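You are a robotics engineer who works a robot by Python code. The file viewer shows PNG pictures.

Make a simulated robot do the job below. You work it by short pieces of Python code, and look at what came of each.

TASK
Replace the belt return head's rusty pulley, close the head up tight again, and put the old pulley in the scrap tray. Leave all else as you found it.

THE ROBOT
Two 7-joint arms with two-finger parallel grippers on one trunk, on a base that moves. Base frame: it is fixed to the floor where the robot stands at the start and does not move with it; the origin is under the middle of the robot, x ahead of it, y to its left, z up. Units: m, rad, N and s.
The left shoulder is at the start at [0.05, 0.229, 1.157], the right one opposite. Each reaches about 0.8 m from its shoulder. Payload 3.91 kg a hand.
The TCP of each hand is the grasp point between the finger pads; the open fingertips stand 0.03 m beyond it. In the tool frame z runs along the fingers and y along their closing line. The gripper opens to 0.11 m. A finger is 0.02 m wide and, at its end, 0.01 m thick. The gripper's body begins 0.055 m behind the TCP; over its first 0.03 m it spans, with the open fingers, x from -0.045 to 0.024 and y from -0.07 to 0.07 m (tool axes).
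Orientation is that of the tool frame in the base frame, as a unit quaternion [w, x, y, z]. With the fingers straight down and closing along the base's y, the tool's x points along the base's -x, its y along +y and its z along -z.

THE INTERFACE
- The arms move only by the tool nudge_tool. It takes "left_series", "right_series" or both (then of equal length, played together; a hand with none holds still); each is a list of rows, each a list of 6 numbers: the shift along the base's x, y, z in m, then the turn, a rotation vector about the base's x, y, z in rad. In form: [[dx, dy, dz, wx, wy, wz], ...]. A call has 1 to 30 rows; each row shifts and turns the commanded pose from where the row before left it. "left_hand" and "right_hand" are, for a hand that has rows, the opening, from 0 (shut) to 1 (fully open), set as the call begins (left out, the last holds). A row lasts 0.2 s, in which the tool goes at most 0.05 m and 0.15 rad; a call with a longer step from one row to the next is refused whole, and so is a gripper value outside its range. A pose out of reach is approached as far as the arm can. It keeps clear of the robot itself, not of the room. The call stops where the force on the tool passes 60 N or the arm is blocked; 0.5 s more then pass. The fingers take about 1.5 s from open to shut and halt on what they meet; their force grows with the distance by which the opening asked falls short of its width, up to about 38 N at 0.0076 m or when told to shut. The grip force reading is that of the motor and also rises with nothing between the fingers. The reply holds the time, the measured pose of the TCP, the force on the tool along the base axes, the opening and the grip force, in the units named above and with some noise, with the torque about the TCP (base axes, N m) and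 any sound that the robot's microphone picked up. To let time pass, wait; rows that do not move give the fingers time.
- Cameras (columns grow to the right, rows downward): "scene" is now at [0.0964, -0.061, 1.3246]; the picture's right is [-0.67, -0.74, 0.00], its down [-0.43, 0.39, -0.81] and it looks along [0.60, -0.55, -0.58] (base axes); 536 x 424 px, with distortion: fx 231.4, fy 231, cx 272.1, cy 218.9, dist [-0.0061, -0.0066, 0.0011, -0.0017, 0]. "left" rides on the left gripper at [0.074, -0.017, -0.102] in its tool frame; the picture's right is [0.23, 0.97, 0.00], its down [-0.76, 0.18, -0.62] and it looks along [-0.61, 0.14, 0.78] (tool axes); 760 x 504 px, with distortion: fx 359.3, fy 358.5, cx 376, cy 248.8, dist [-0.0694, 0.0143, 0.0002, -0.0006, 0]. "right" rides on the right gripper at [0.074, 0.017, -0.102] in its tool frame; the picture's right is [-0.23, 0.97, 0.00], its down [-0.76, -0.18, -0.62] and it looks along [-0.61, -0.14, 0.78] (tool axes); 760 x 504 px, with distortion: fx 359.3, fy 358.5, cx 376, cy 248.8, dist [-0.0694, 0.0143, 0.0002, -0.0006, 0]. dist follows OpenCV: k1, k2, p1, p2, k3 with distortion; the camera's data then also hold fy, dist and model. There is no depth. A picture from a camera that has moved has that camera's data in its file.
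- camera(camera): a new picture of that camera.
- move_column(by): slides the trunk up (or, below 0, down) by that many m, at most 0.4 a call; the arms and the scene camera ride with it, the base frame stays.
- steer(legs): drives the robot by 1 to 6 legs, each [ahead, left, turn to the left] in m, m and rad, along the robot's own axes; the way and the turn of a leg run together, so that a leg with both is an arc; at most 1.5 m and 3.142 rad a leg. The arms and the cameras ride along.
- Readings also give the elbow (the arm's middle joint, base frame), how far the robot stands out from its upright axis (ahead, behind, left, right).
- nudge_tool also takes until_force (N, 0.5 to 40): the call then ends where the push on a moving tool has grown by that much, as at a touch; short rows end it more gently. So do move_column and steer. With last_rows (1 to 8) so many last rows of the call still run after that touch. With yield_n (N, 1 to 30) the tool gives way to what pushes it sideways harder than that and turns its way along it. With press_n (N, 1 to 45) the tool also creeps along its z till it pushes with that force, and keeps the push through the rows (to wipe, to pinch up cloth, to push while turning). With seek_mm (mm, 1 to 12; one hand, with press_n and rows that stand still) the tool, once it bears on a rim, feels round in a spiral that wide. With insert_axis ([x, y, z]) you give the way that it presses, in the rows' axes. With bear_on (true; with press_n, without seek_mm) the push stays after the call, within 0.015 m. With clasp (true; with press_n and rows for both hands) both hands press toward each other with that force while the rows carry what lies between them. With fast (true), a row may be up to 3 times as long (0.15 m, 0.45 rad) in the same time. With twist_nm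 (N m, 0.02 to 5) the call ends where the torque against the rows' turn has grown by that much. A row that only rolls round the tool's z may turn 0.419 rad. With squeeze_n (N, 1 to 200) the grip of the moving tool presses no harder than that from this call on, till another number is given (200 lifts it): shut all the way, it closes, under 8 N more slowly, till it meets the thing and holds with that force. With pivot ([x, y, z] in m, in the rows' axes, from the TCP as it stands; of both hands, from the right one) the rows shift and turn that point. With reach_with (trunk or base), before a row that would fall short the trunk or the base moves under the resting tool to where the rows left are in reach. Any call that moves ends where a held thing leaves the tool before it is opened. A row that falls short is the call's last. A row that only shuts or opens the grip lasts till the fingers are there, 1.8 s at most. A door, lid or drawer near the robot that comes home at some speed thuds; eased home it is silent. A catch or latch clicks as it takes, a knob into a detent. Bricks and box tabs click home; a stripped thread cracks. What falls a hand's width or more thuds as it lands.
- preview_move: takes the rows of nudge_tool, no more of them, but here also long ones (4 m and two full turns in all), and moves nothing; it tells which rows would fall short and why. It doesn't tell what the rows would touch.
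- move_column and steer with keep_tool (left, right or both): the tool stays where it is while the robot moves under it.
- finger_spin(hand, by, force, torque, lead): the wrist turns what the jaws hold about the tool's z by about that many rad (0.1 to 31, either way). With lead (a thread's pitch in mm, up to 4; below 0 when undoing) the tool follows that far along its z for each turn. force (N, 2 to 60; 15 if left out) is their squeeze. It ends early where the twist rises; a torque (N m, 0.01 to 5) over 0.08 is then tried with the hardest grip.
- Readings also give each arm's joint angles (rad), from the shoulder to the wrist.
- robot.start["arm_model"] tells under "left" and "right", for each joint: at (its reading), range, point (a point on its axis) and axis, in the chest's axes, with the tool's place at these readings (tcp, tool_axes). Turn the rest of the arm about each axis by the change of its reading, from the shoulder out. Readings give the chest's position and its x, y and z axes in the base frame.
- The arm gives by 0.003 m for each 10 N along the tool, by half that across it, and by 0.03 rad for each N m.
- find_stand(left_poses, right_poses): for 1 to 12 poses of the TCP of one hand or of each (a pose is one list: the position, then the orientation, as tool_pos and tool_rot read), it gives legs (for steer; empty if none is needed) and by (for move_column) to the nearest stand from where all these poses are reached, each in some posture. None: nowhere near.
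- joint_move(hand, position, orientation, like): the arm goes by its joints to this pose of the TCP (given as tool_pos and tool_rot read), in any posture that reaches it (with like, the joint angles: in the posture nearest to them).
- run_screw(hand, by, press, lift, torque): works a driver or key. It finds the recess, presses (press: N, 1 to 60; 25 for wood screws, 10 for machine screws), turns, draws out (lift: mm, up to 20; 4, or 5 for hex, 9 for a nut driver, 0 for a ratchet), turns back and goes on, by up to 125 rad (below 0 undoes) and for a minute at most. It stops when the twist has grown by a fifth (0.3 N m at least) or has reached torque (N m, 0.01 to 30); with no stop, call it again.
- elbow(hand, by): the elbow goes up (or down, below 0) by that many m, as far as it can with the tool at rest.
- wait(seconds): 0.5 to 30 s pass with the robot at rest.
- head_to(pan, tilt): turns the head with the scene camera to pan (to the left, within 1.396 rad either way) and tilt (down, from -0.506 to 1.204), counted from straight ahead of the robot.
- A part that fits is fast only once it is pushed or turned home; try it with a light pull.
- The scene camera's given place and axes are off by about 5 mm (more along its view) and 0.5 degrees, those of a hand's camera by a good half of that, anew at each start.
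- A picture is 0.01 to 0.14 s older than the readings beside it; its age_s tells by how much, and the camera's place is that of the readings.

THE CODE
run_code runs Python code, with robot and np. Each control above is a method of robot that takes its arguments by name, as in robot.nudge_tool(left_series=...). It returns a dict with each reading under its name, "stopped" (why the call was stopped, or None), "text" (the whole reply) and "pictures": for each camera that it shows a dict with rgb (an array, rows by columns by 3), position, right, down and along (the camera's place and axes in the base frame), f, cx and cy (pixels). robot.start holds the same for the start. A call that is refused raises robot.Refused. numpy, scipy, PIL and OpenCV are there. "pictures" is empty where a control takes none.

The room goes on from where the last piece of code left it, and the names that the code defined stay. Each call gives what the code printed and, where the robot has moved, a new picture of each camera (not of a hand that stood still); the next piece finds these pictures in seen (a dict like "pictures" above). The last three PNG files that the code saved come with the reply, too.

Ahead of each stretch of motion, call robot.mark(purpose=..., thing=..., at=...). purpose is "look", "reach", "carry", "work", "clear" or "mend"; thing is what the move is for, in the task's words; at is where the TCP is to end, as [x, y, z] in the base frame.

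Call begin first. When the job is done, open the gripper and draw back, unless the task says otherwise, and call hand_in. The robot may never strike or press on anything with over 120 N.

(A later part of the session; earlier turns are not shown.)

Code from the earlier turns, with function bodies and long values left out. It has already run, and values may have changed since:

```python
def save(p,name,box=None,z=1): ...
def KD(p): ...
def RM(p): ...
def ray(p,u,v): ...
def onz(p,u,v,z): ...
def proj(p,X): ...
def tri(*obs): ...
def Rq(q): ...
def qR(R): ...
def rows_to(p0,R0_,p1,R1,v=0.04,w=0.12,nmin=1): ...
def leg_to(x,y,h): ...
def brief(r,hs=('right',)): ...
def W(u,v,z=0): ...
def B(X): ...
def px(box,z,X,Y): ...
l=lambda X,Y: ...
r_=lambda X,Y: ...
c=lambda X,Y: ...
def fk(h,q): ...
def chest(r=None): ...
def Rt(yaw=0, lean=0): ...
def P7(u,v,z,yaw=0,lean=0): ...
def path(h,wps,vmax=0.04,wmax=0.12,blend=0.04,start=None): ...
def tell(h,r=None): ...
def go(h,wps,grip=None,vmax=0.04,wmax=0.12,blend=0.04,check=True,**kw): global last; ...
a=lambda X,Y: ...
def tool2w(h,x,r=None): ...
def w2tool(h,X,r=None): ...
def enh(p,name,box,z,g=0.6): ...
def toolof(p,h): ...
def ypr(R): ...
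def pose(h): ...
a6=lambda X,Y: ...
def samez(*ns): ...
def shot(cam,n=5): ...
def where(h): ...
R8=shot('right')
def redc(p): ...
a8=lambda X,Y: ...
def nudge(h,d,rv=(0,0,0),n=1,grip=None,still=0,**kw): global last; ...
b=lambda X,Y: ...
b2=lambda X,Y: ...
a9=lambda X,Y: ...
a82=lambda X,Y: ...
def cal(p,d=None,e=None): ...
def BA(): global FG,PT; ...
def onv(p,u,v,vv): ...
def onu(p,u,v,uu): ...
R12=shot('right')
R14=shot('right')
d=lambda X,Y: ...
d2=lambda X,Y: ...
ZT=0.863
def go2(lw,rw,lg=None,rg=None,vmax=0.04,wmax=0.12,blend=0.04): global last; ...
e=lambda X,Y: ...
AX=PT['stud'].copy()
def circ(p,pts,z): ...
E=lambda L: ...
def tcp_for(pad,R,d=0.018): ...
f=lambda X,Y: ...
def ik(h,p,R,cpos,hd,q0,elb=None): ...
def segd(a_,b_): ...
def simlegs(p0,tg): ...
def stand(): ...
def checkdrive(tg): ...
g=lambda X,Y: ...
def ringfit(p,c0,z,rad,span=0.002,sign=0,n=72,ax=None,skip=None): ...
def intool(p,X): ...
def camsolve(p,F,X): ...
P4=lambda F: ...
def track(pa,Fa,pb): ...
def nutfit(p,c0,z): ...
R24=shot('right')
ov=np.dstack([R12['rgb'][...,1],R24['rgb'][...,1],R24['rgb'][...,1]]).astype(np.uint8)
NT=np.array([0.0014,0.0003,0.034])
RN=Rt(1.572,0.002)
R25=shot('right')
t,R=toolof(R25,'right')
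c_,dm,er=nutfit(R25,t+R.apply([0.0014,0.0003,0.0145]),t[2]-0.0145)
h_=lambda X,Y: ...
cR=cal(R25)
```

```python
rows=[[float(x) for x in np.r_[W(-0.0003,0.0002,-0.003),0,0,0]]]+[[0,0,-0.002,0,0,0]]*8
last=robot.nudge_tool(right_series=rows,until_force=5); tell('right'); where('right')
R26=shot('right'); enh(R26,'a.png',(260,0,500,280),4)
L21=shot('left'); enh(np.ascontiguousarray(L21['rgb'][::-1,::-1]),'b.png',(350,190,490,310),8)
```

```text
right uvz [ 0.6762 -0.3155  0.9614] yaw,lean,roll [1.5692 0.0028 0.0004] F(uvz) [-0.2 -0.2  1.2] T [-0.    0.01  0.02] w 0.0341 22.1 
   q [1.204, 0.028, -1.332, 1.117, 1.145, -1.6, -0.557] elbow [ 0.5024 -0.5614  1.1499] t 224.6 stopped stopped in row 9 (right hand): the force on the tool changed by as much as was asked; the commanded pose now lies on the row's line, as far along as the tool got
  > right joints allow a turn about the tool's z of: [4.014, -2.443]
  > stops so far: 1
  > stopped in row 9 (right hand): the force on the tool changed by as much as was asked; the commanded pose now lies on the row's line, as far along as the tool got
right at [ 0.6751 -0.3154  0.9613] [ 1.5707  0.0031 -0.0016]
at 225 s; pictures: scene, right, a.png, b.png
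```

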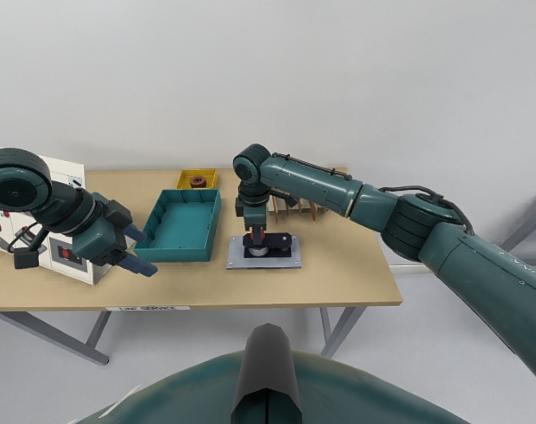

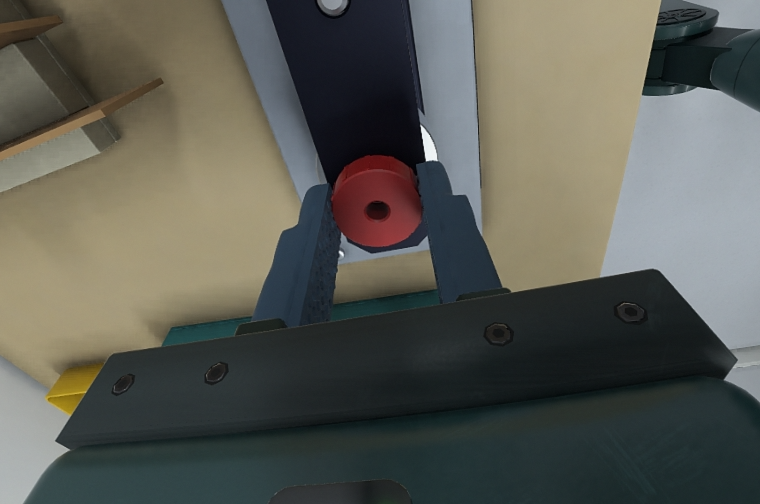

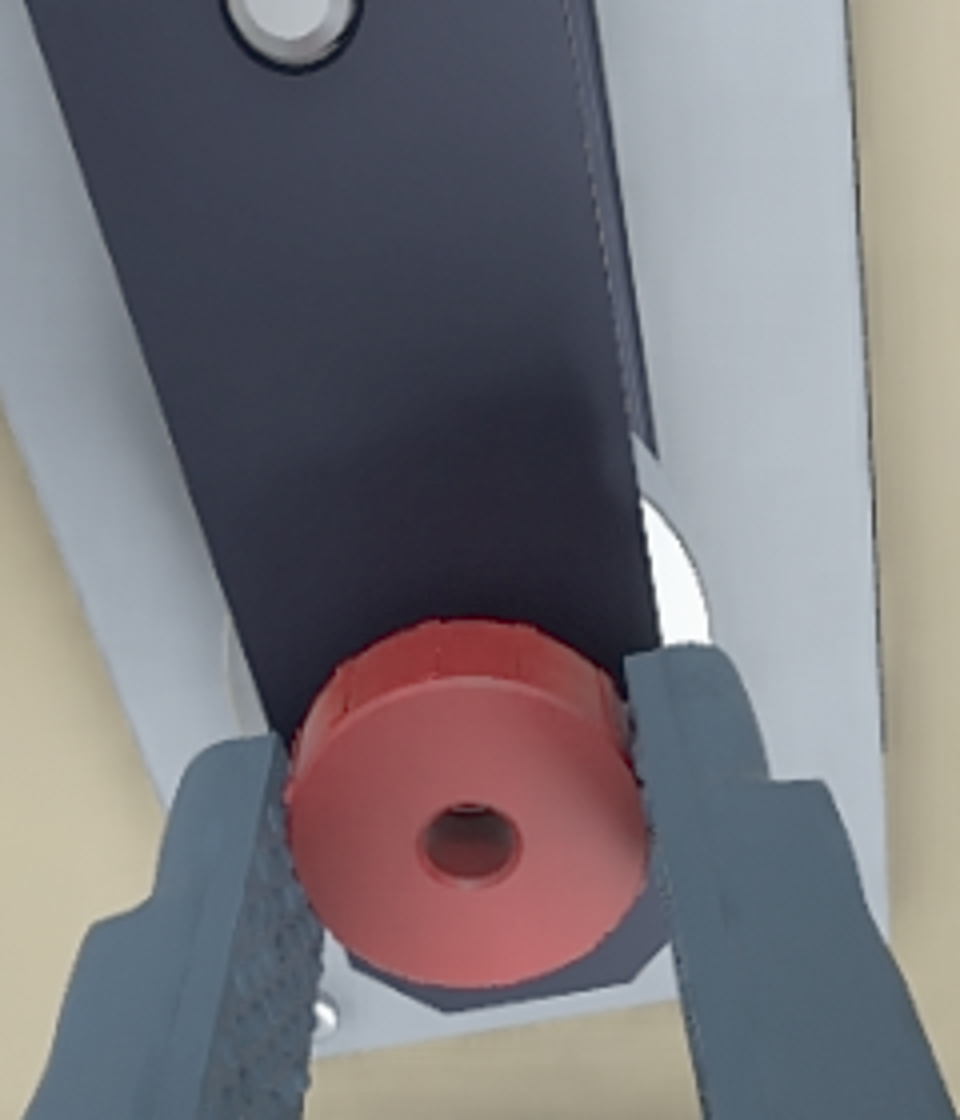

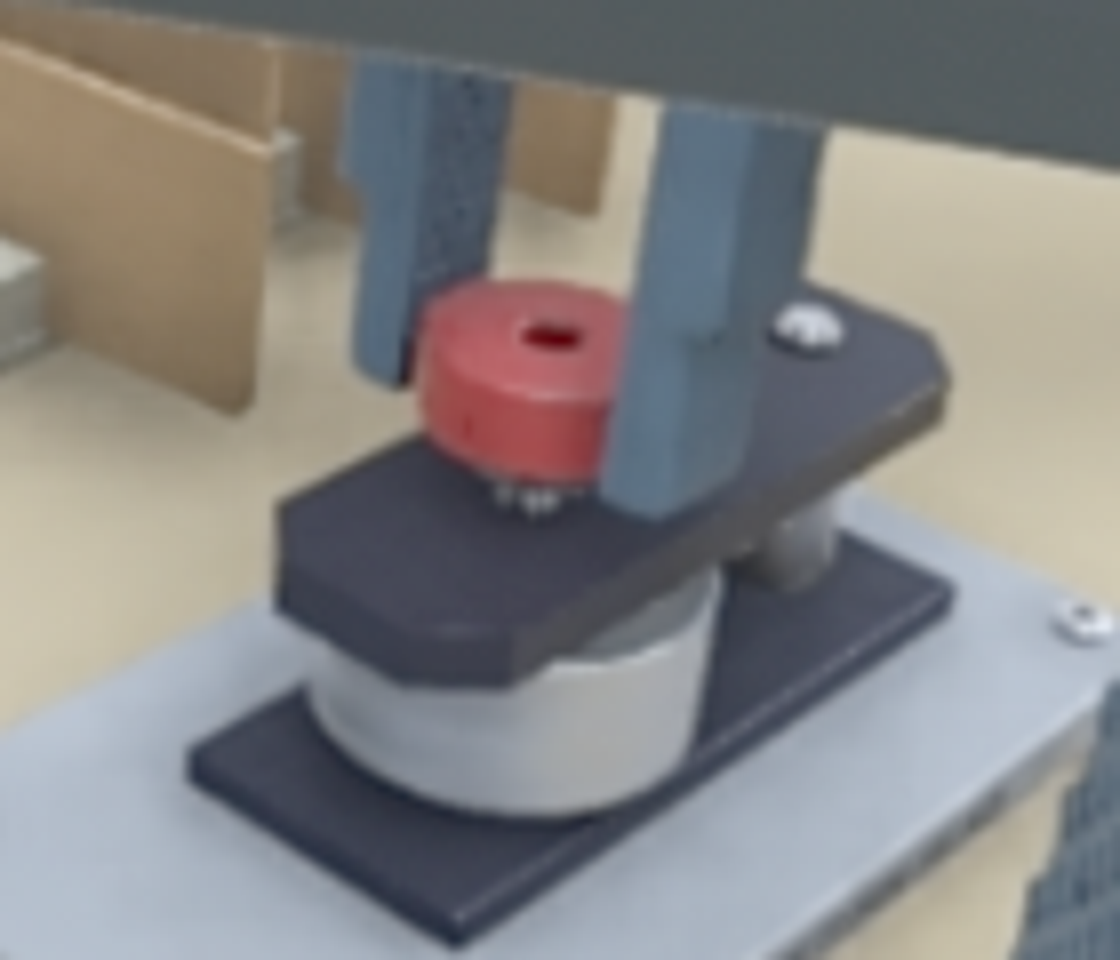

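```python
robot.mark(purpose="work",thing="red thumb nut, to close the head tight",at=list(W(0.6755,-0.3148,0.955)))
last=robot.finger_spin(hand='right',by=12.6,force=18,lead=1.25); tell('right'); where('right')
R27=shot('right'); enh(R27,'a.png',(250,70,510,260),5)
L22=shot('left'); enh(np.ascontiguousarray(L22['rgb'][::-1,::-1]),'b.png',(350,190,490,310),8)
```

```text
right uvz [ 0.6752 -0.3159  0.9588] yaw,lean,roll [-1.6012  0.0109 -0.0053] F(uvz) [-0.4 -0.2  0.2] T [ 0.02  0.02 -0.01] w 0.0522 0.0 
   q [0.846, -0.22, -0.632, 1.1, 0.347, -1.906, 2.279] elbow [ 0.4442 -0.4914  1.0686] t 252.8 stopped None
  > stops so far: 1
  > fingers rolled: 12.601
  > strokes: 5
right at [ 0.6756 -0.3161  0.9576] [-1.6012  0.0073 -0.0046]
at 253 s; pictures: scene, right, a.png, b.png
```

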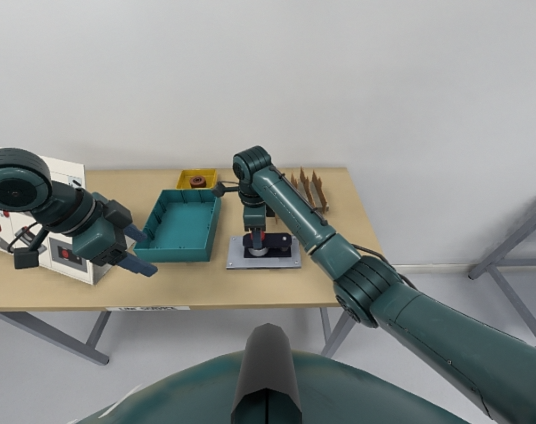

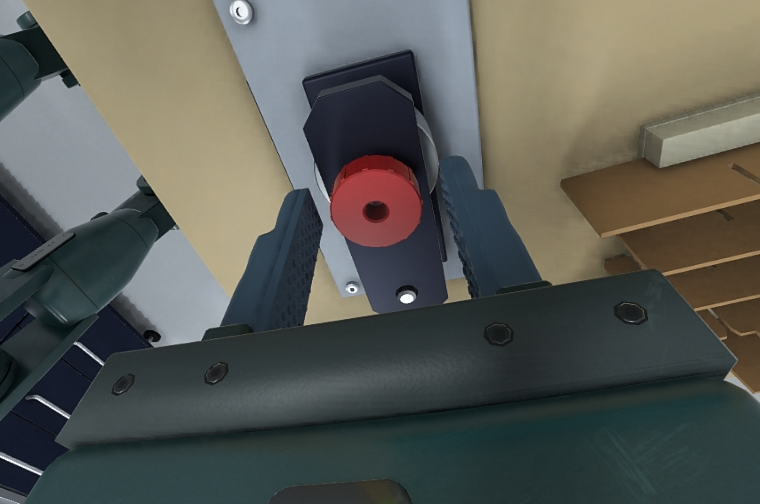

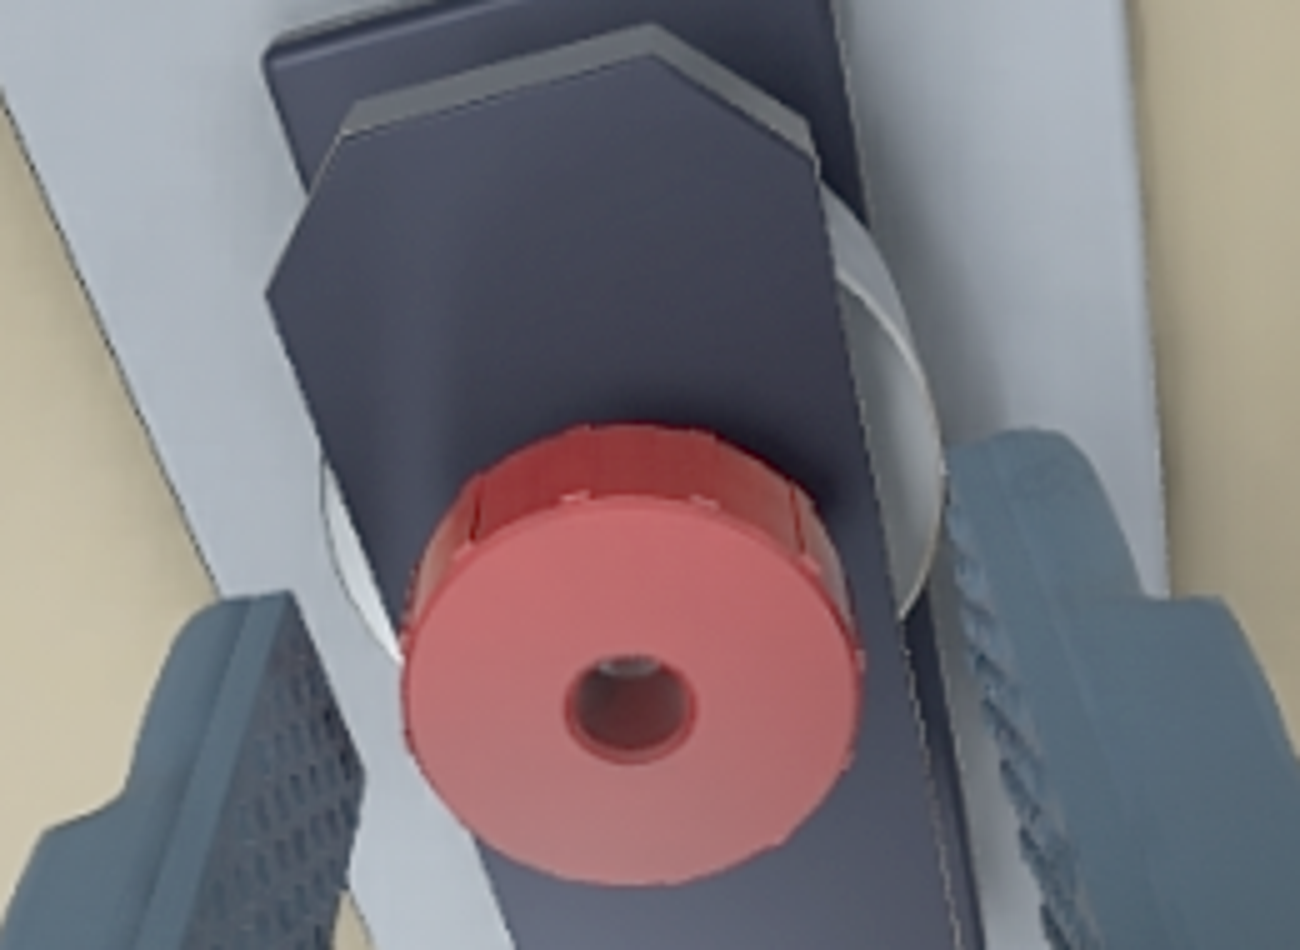

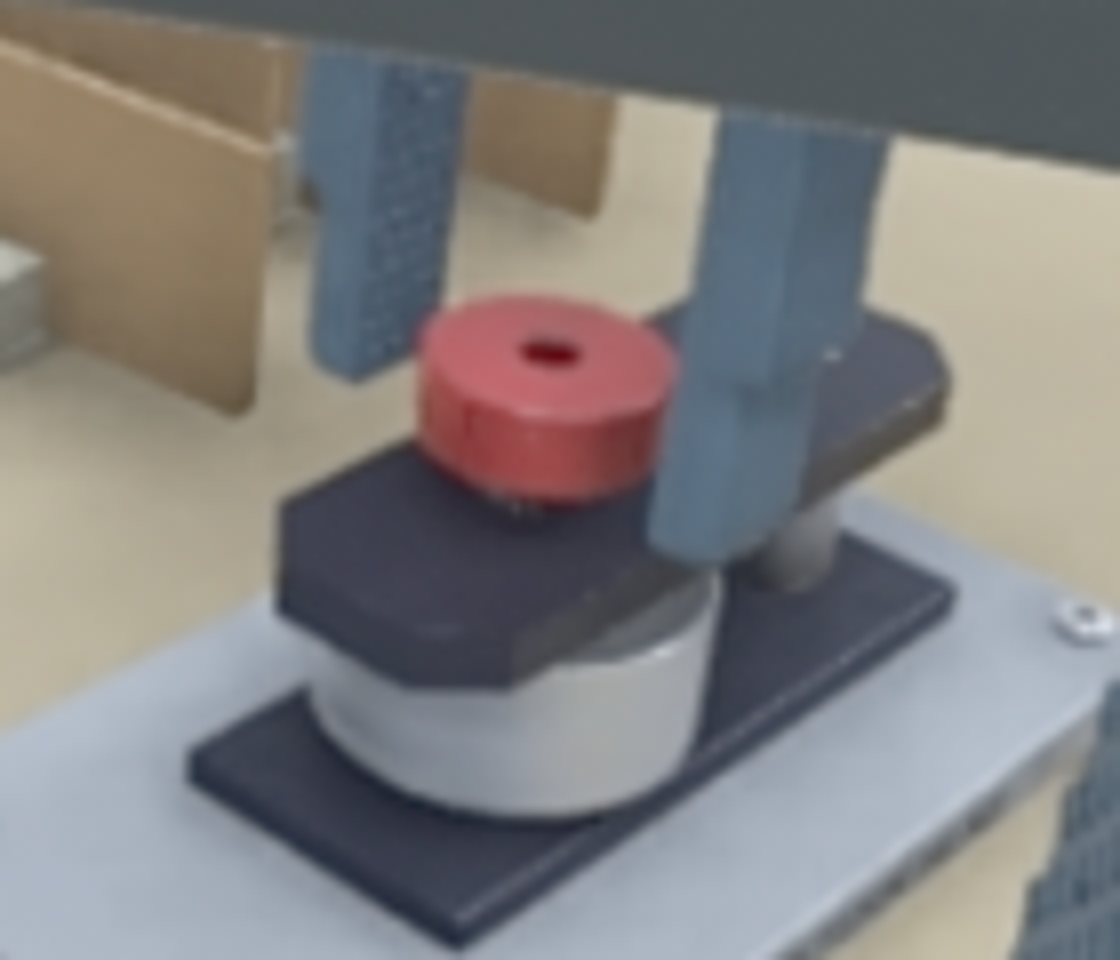

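```python
last=robot.elbow(hand='right',by=0.10); tell('right')
last=robot.finger_spin(hand='right',by=25,force=22,lead=1.25,torque=0.8); tell('right'); where('right')
R28=shot('right'); enh(R28,'a.png',(250,70,510,260),5)
L23=shot('left'); enh(np.ascontiguousarray(L23['rgb'][::-1,::-1]),'b.png',(350,190,490,310),8)
```

```text
right uvz [ 0.6757 -0.3169  0.9575] yaw,lean,roll [-1.6012  0.0121 -0.0037] F(uvz) [0.  0.5 0.4] T [0.   0.   0.02] w 0.0522 0.0 
   q [1.276, 0.031, -1.463, 1.101, 1.264, -1.534, 2.639] elbow [ 0.5083 -0.5624  1.1691] t 254.3 stopped None
  > stops so far: 1
right uvz [ 0.6749 -0.316   0.9542] yaw,lean,roll [ 1.0567 -0.0212 -0.0046] F(uvz) [-0.4 -0.2 -1.4] T [0.02 0.04 0.01] w 0.0522 0.0 
   q [1.035, -0.058, -1.04, 1.086, 0.824, -1.763, -0.155] elbow [ 0.4804 -0.537   1.1065] t 295.8 stopped it turns too hard, or the strokes slip, at about 0.62 N m
  > stops so far: 1
  > fingers rolled: 12.846
  > strokes: 7
  > stopped: it turns too hard, or the strokes slip, at about 0.62 N m
right at [ 0.6757 -0.3158  0.9565] [ 1.059  -0.023  -0.0024]
at 296 s; pictures: scene, right, a.png, b.png
```

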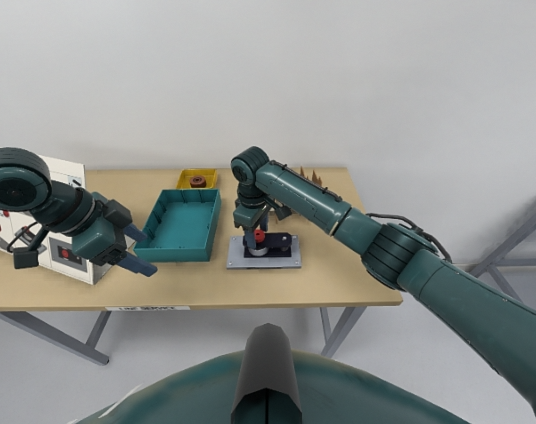

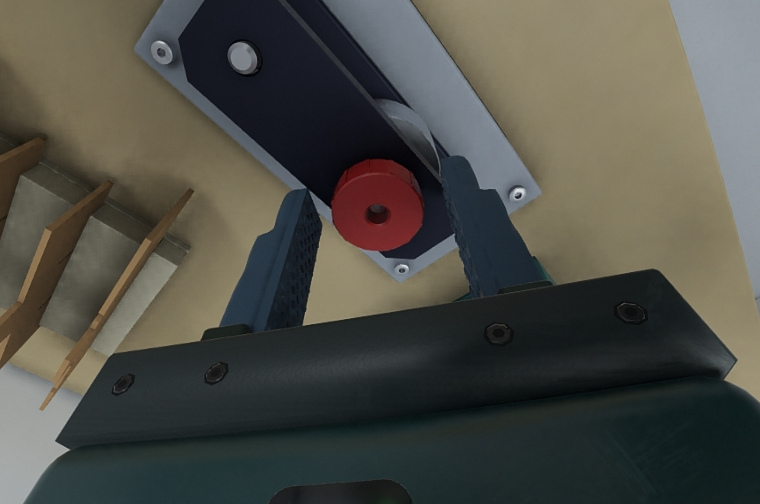

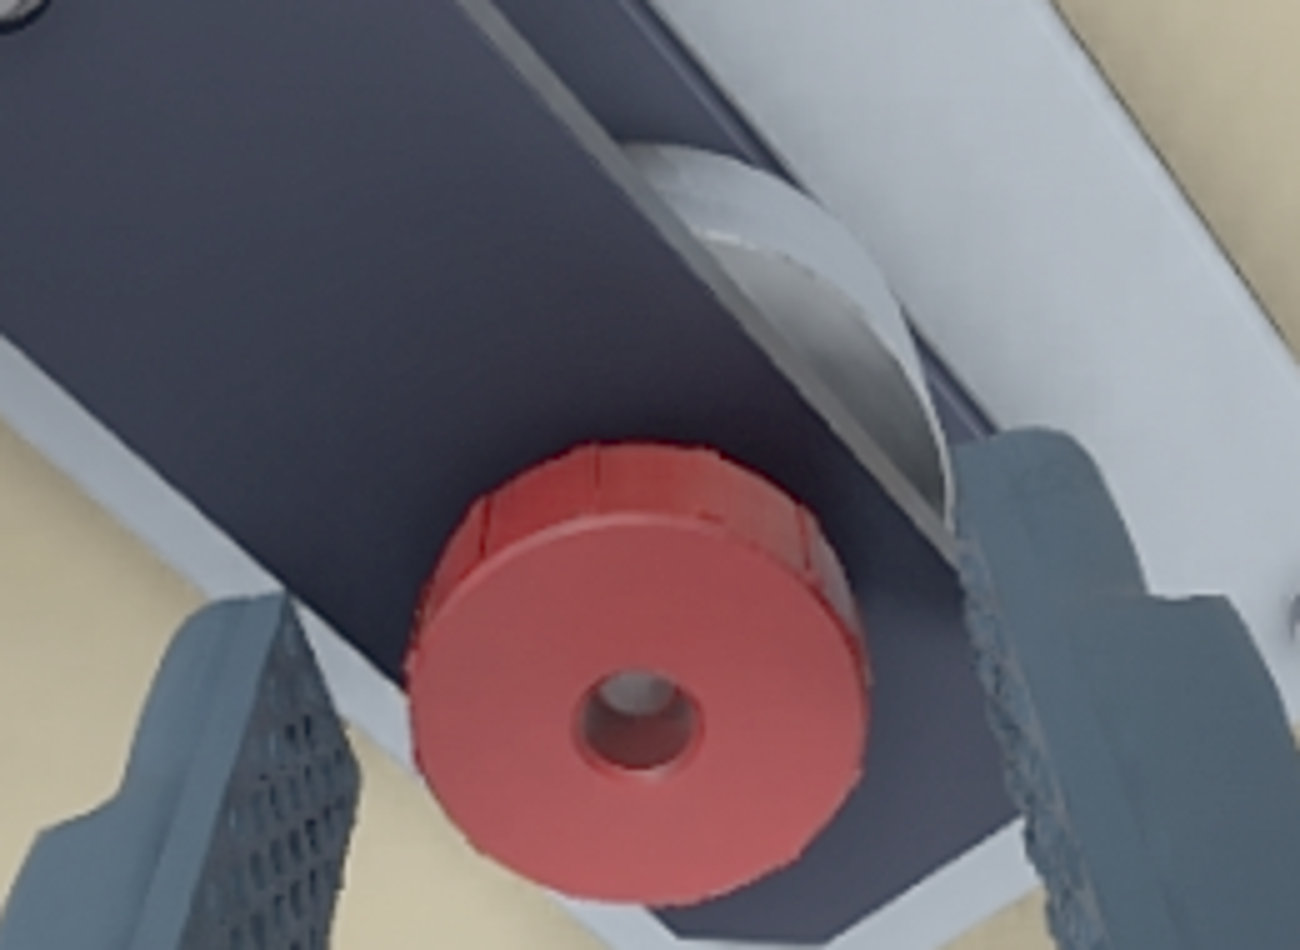

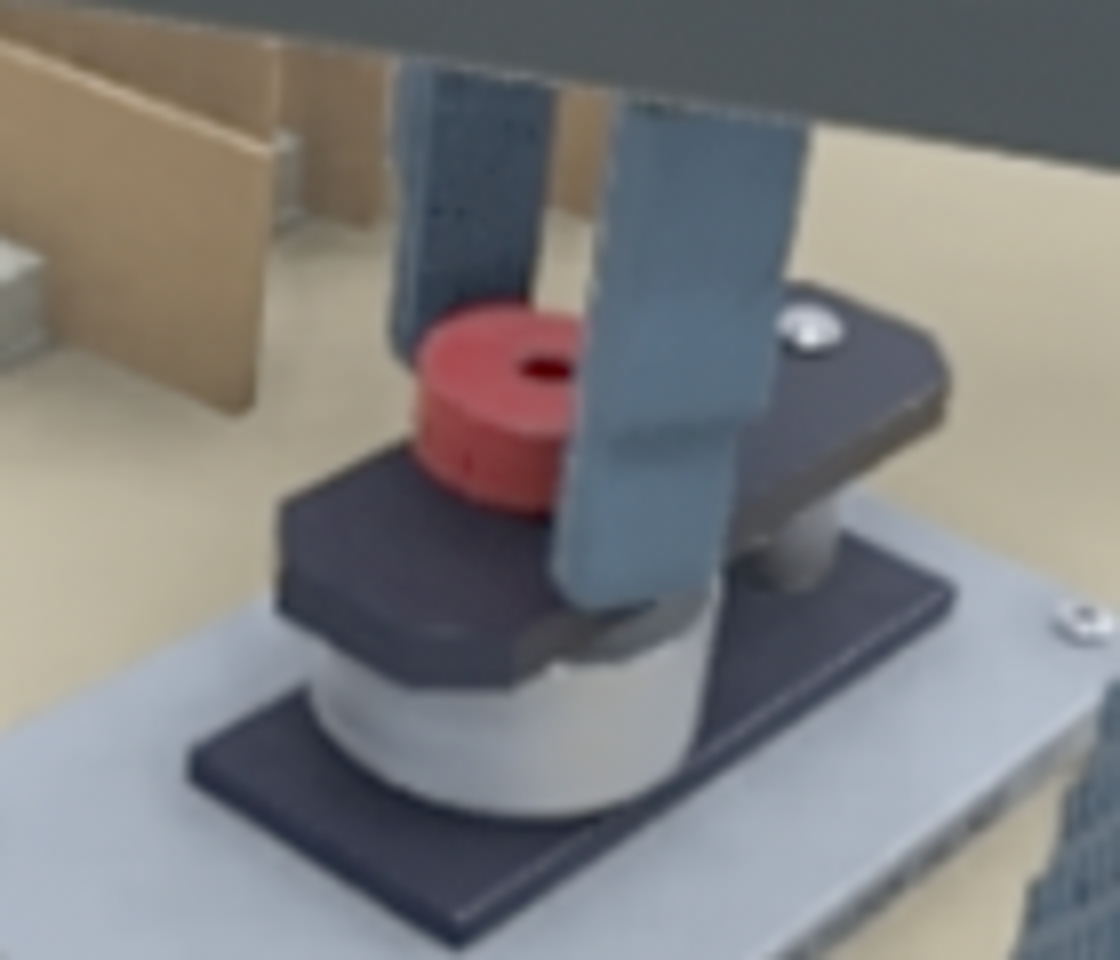

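```python
def depth_in_bore(p,box,z,bore,far):
    cp=cal(p); c_=onz(cp,*px(box,z,*bore),0.9407); o,dd=ray(cp,*px(box,z,*far)); hd=dd[:2]/np.linalg.norm(dd[:2])
    k=((c_[:2]-o[:2])@hd+0.0028)/(dd[:2]@hd); return 0.9407-(o[2]+k*dd[2])
enh(R8,'a.png',(357,193,397,233),20);enh(R28,'b.png',(357,193,397,233),20)
print(depth_in_bore(R8,(250,70),6,(762,858),(762,846)),depth_in_bore(R28,(250,70),5,(638,724),(638,716)))
fl=lambda X,Y:(759-px((350,190),8,X,Y)[0],503-px((350,190),8,X,Y)[1])
for p,q in((L21,(553,335)),(L22,(551,352)),(L23,(550,369))):
    cp=cal(p); print(B(onv(cp,*fl(*q),-0.3147)),B(onv(cp,*fl(810,322),-0.3849)))
```

```text
0.005836197892375439 0.005735065904116099
[ 0.6731 -0.3147  0.9461] [ 0.6718 -0.3849  0.9245]
[ 0.6732 -0.3147  0.9436] [ 0.672  -0.3849  0.9246]
[ 0.673  -0.3147  0.9409] [ 0.672  -0.3849  0.9246]
at 296 s; pictures: a.png, b.png
```

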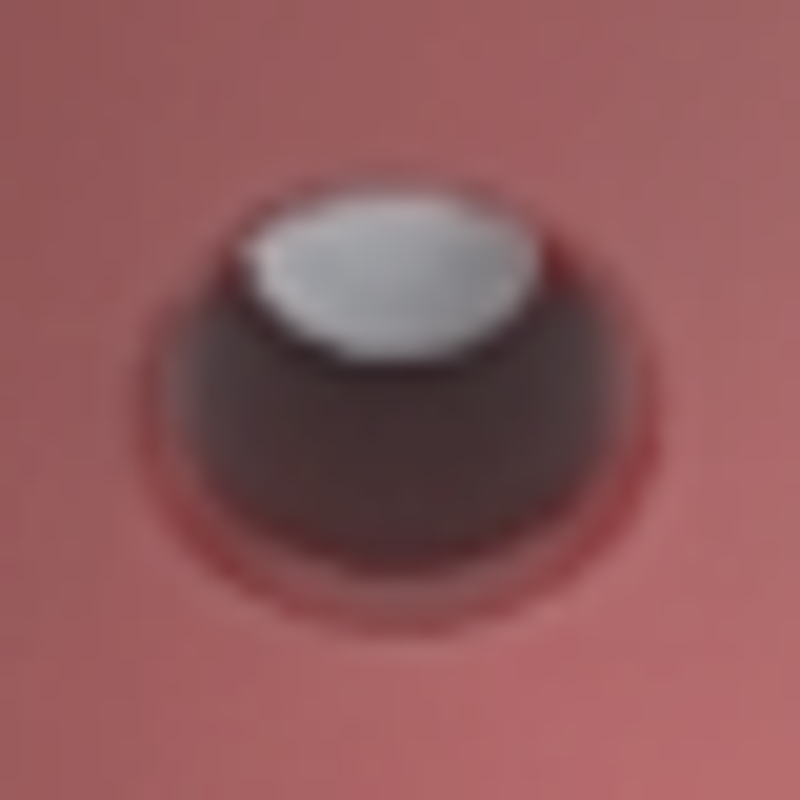

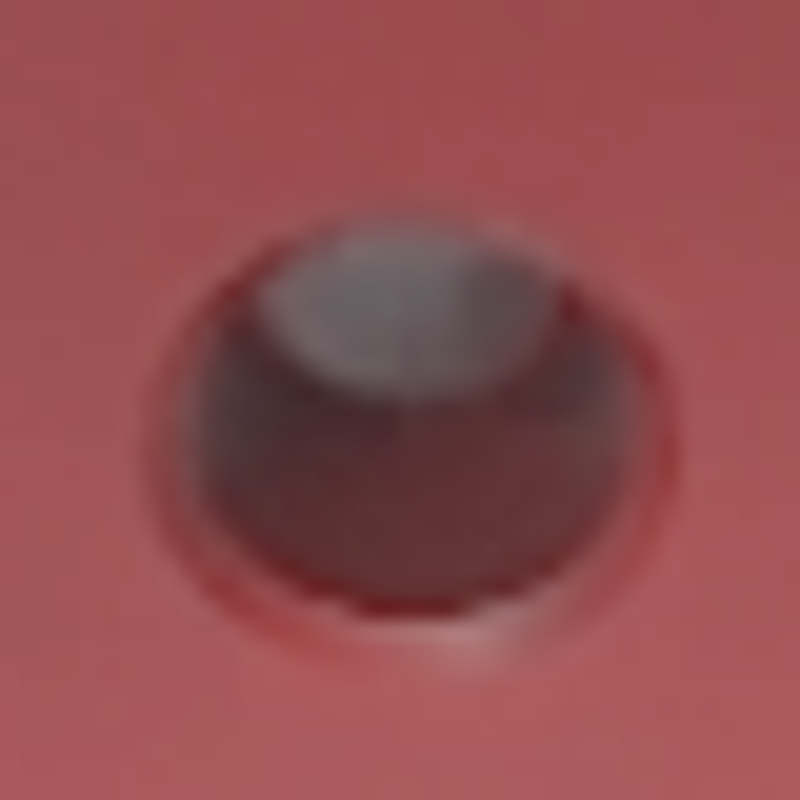

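```python
robot.mark(purpose="clear",thing="belt return head",at=list(W(0.52,-0.6,1.1)))
go('right',[(W(0.6755,-0.3155,1.02),Rt(1.06)),(W(0.52,-0.6,1.1),Rt(0.8))],grip=0.11,blend=0.03)
S11=shot('scene',8); save(S11,'a.png',(0,130,420,320),3.5)
L24=shot('left'); save(np.ascontiguousarray(L24['rgb'][::-1,::-1]),'b.png',(0,170,560,504),2.6)
cS=cal(S11)
for n,X in dict(sheetfoot=W(0.5901,0.1021,ZT),sheettop=W(0.7275,0.0514,1.128),tealFL=W(0.8961,-0.0067,0.924),tealFR=W(0.8924,-0.1858,0.924),yFR=W(1.0486,-0.1506,0.895)).items(): print(n,(proj(cS,X)+0.5-[0,130])*3.5)
```

```text
right uvz [ 0.5201 -0.5998  1.098 ] yaw,lean,roll [ 0.8042  0.0058 -0.0015] F(uvz) [-0.7 -0.1  0.2] T [0.02 0.01 0.01] w 0.1098 0.0 
   q [1.321, 1.129, -1.166, 2.199, 1.587, -1.772, 0.22] elbow [ 0.3527 -0.8409  1.2263] t 298.6 stopped None
  > right joints allow a turn about the tool's z of: [2.793, -3.142]
  > stops so far: 1
sheetfoot [334.4958 539.7761]
sheettop [294.9978 121.4939]
tealFL [577.807  208.8817]
tealFR [768.4757 207.0195]
yFR [758.5655 140.4364]
at 299 s; pictures: scene, right, a.png, b.png
```

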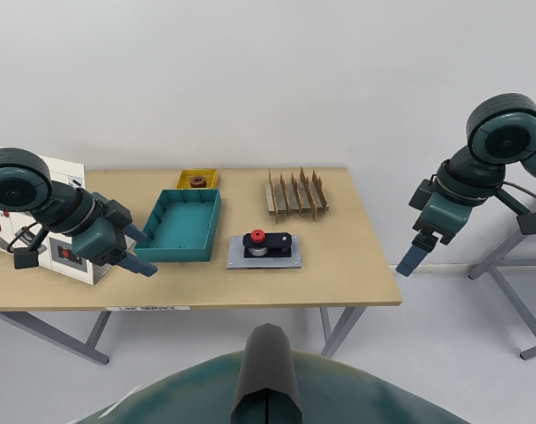

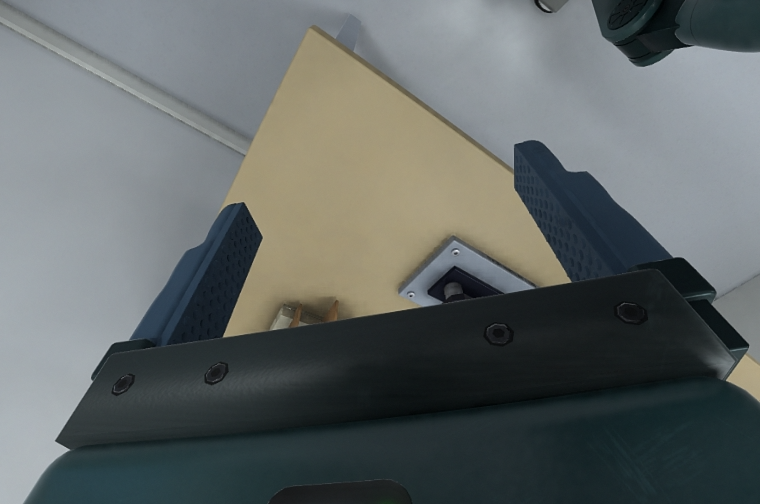

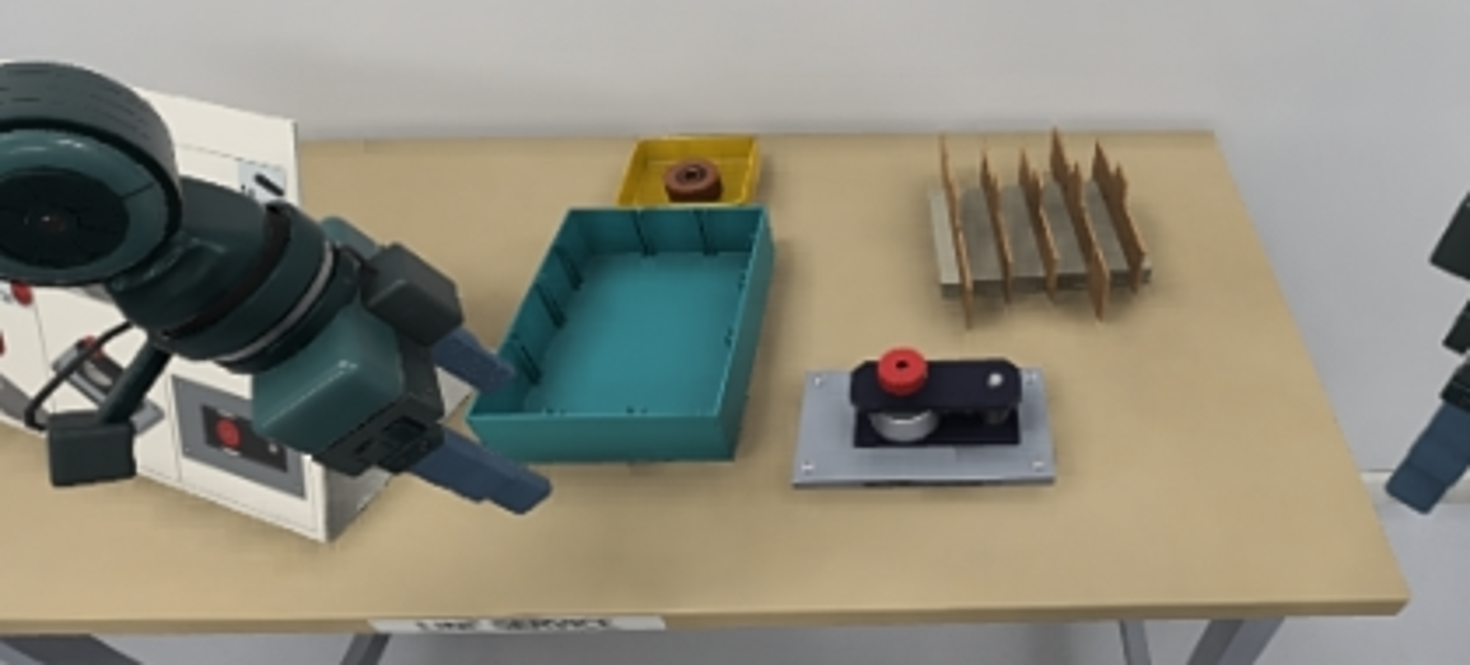

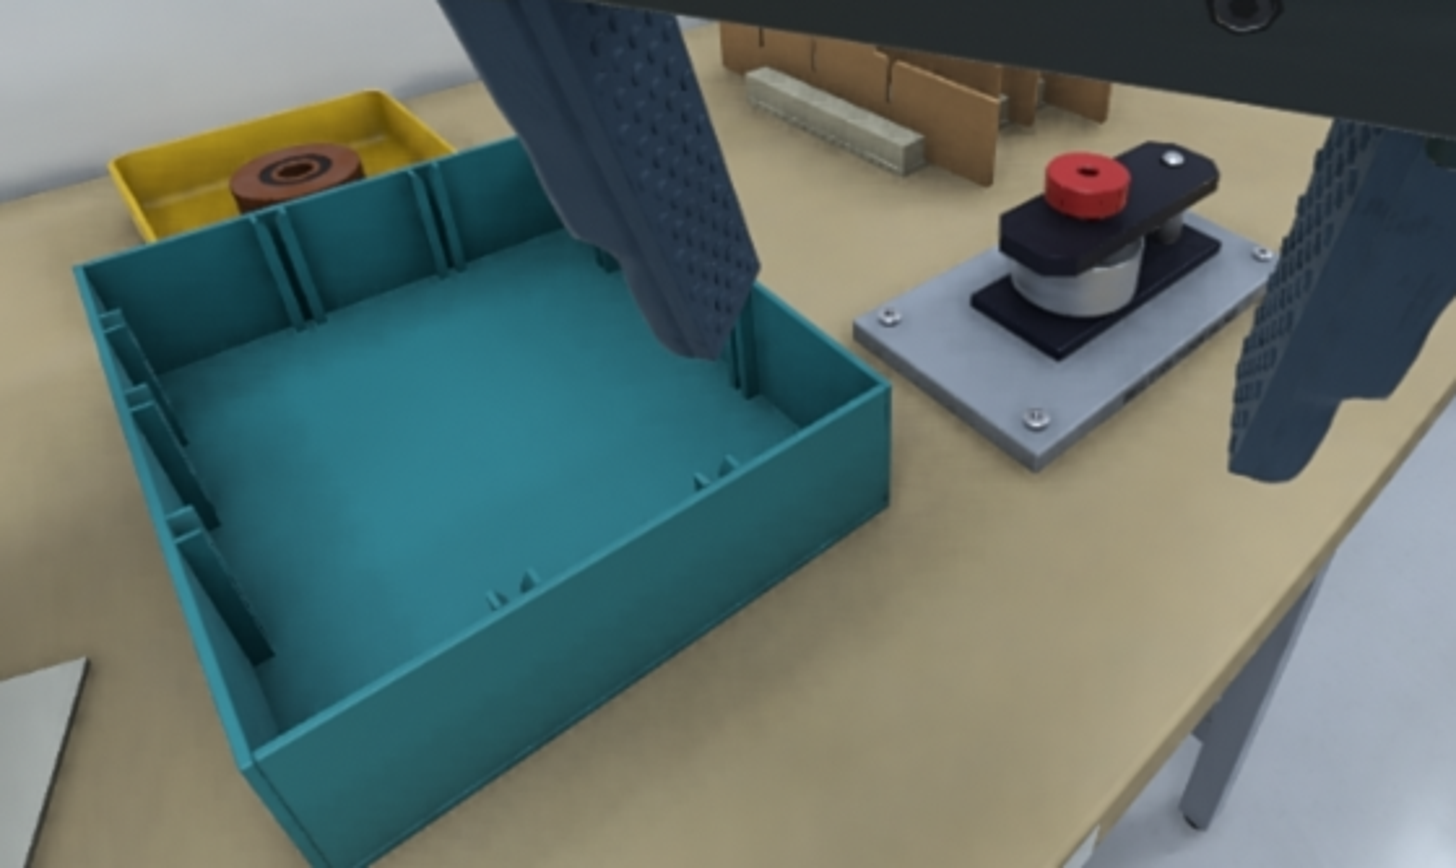

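Request:
hand_in()

```text
Handed in.
```

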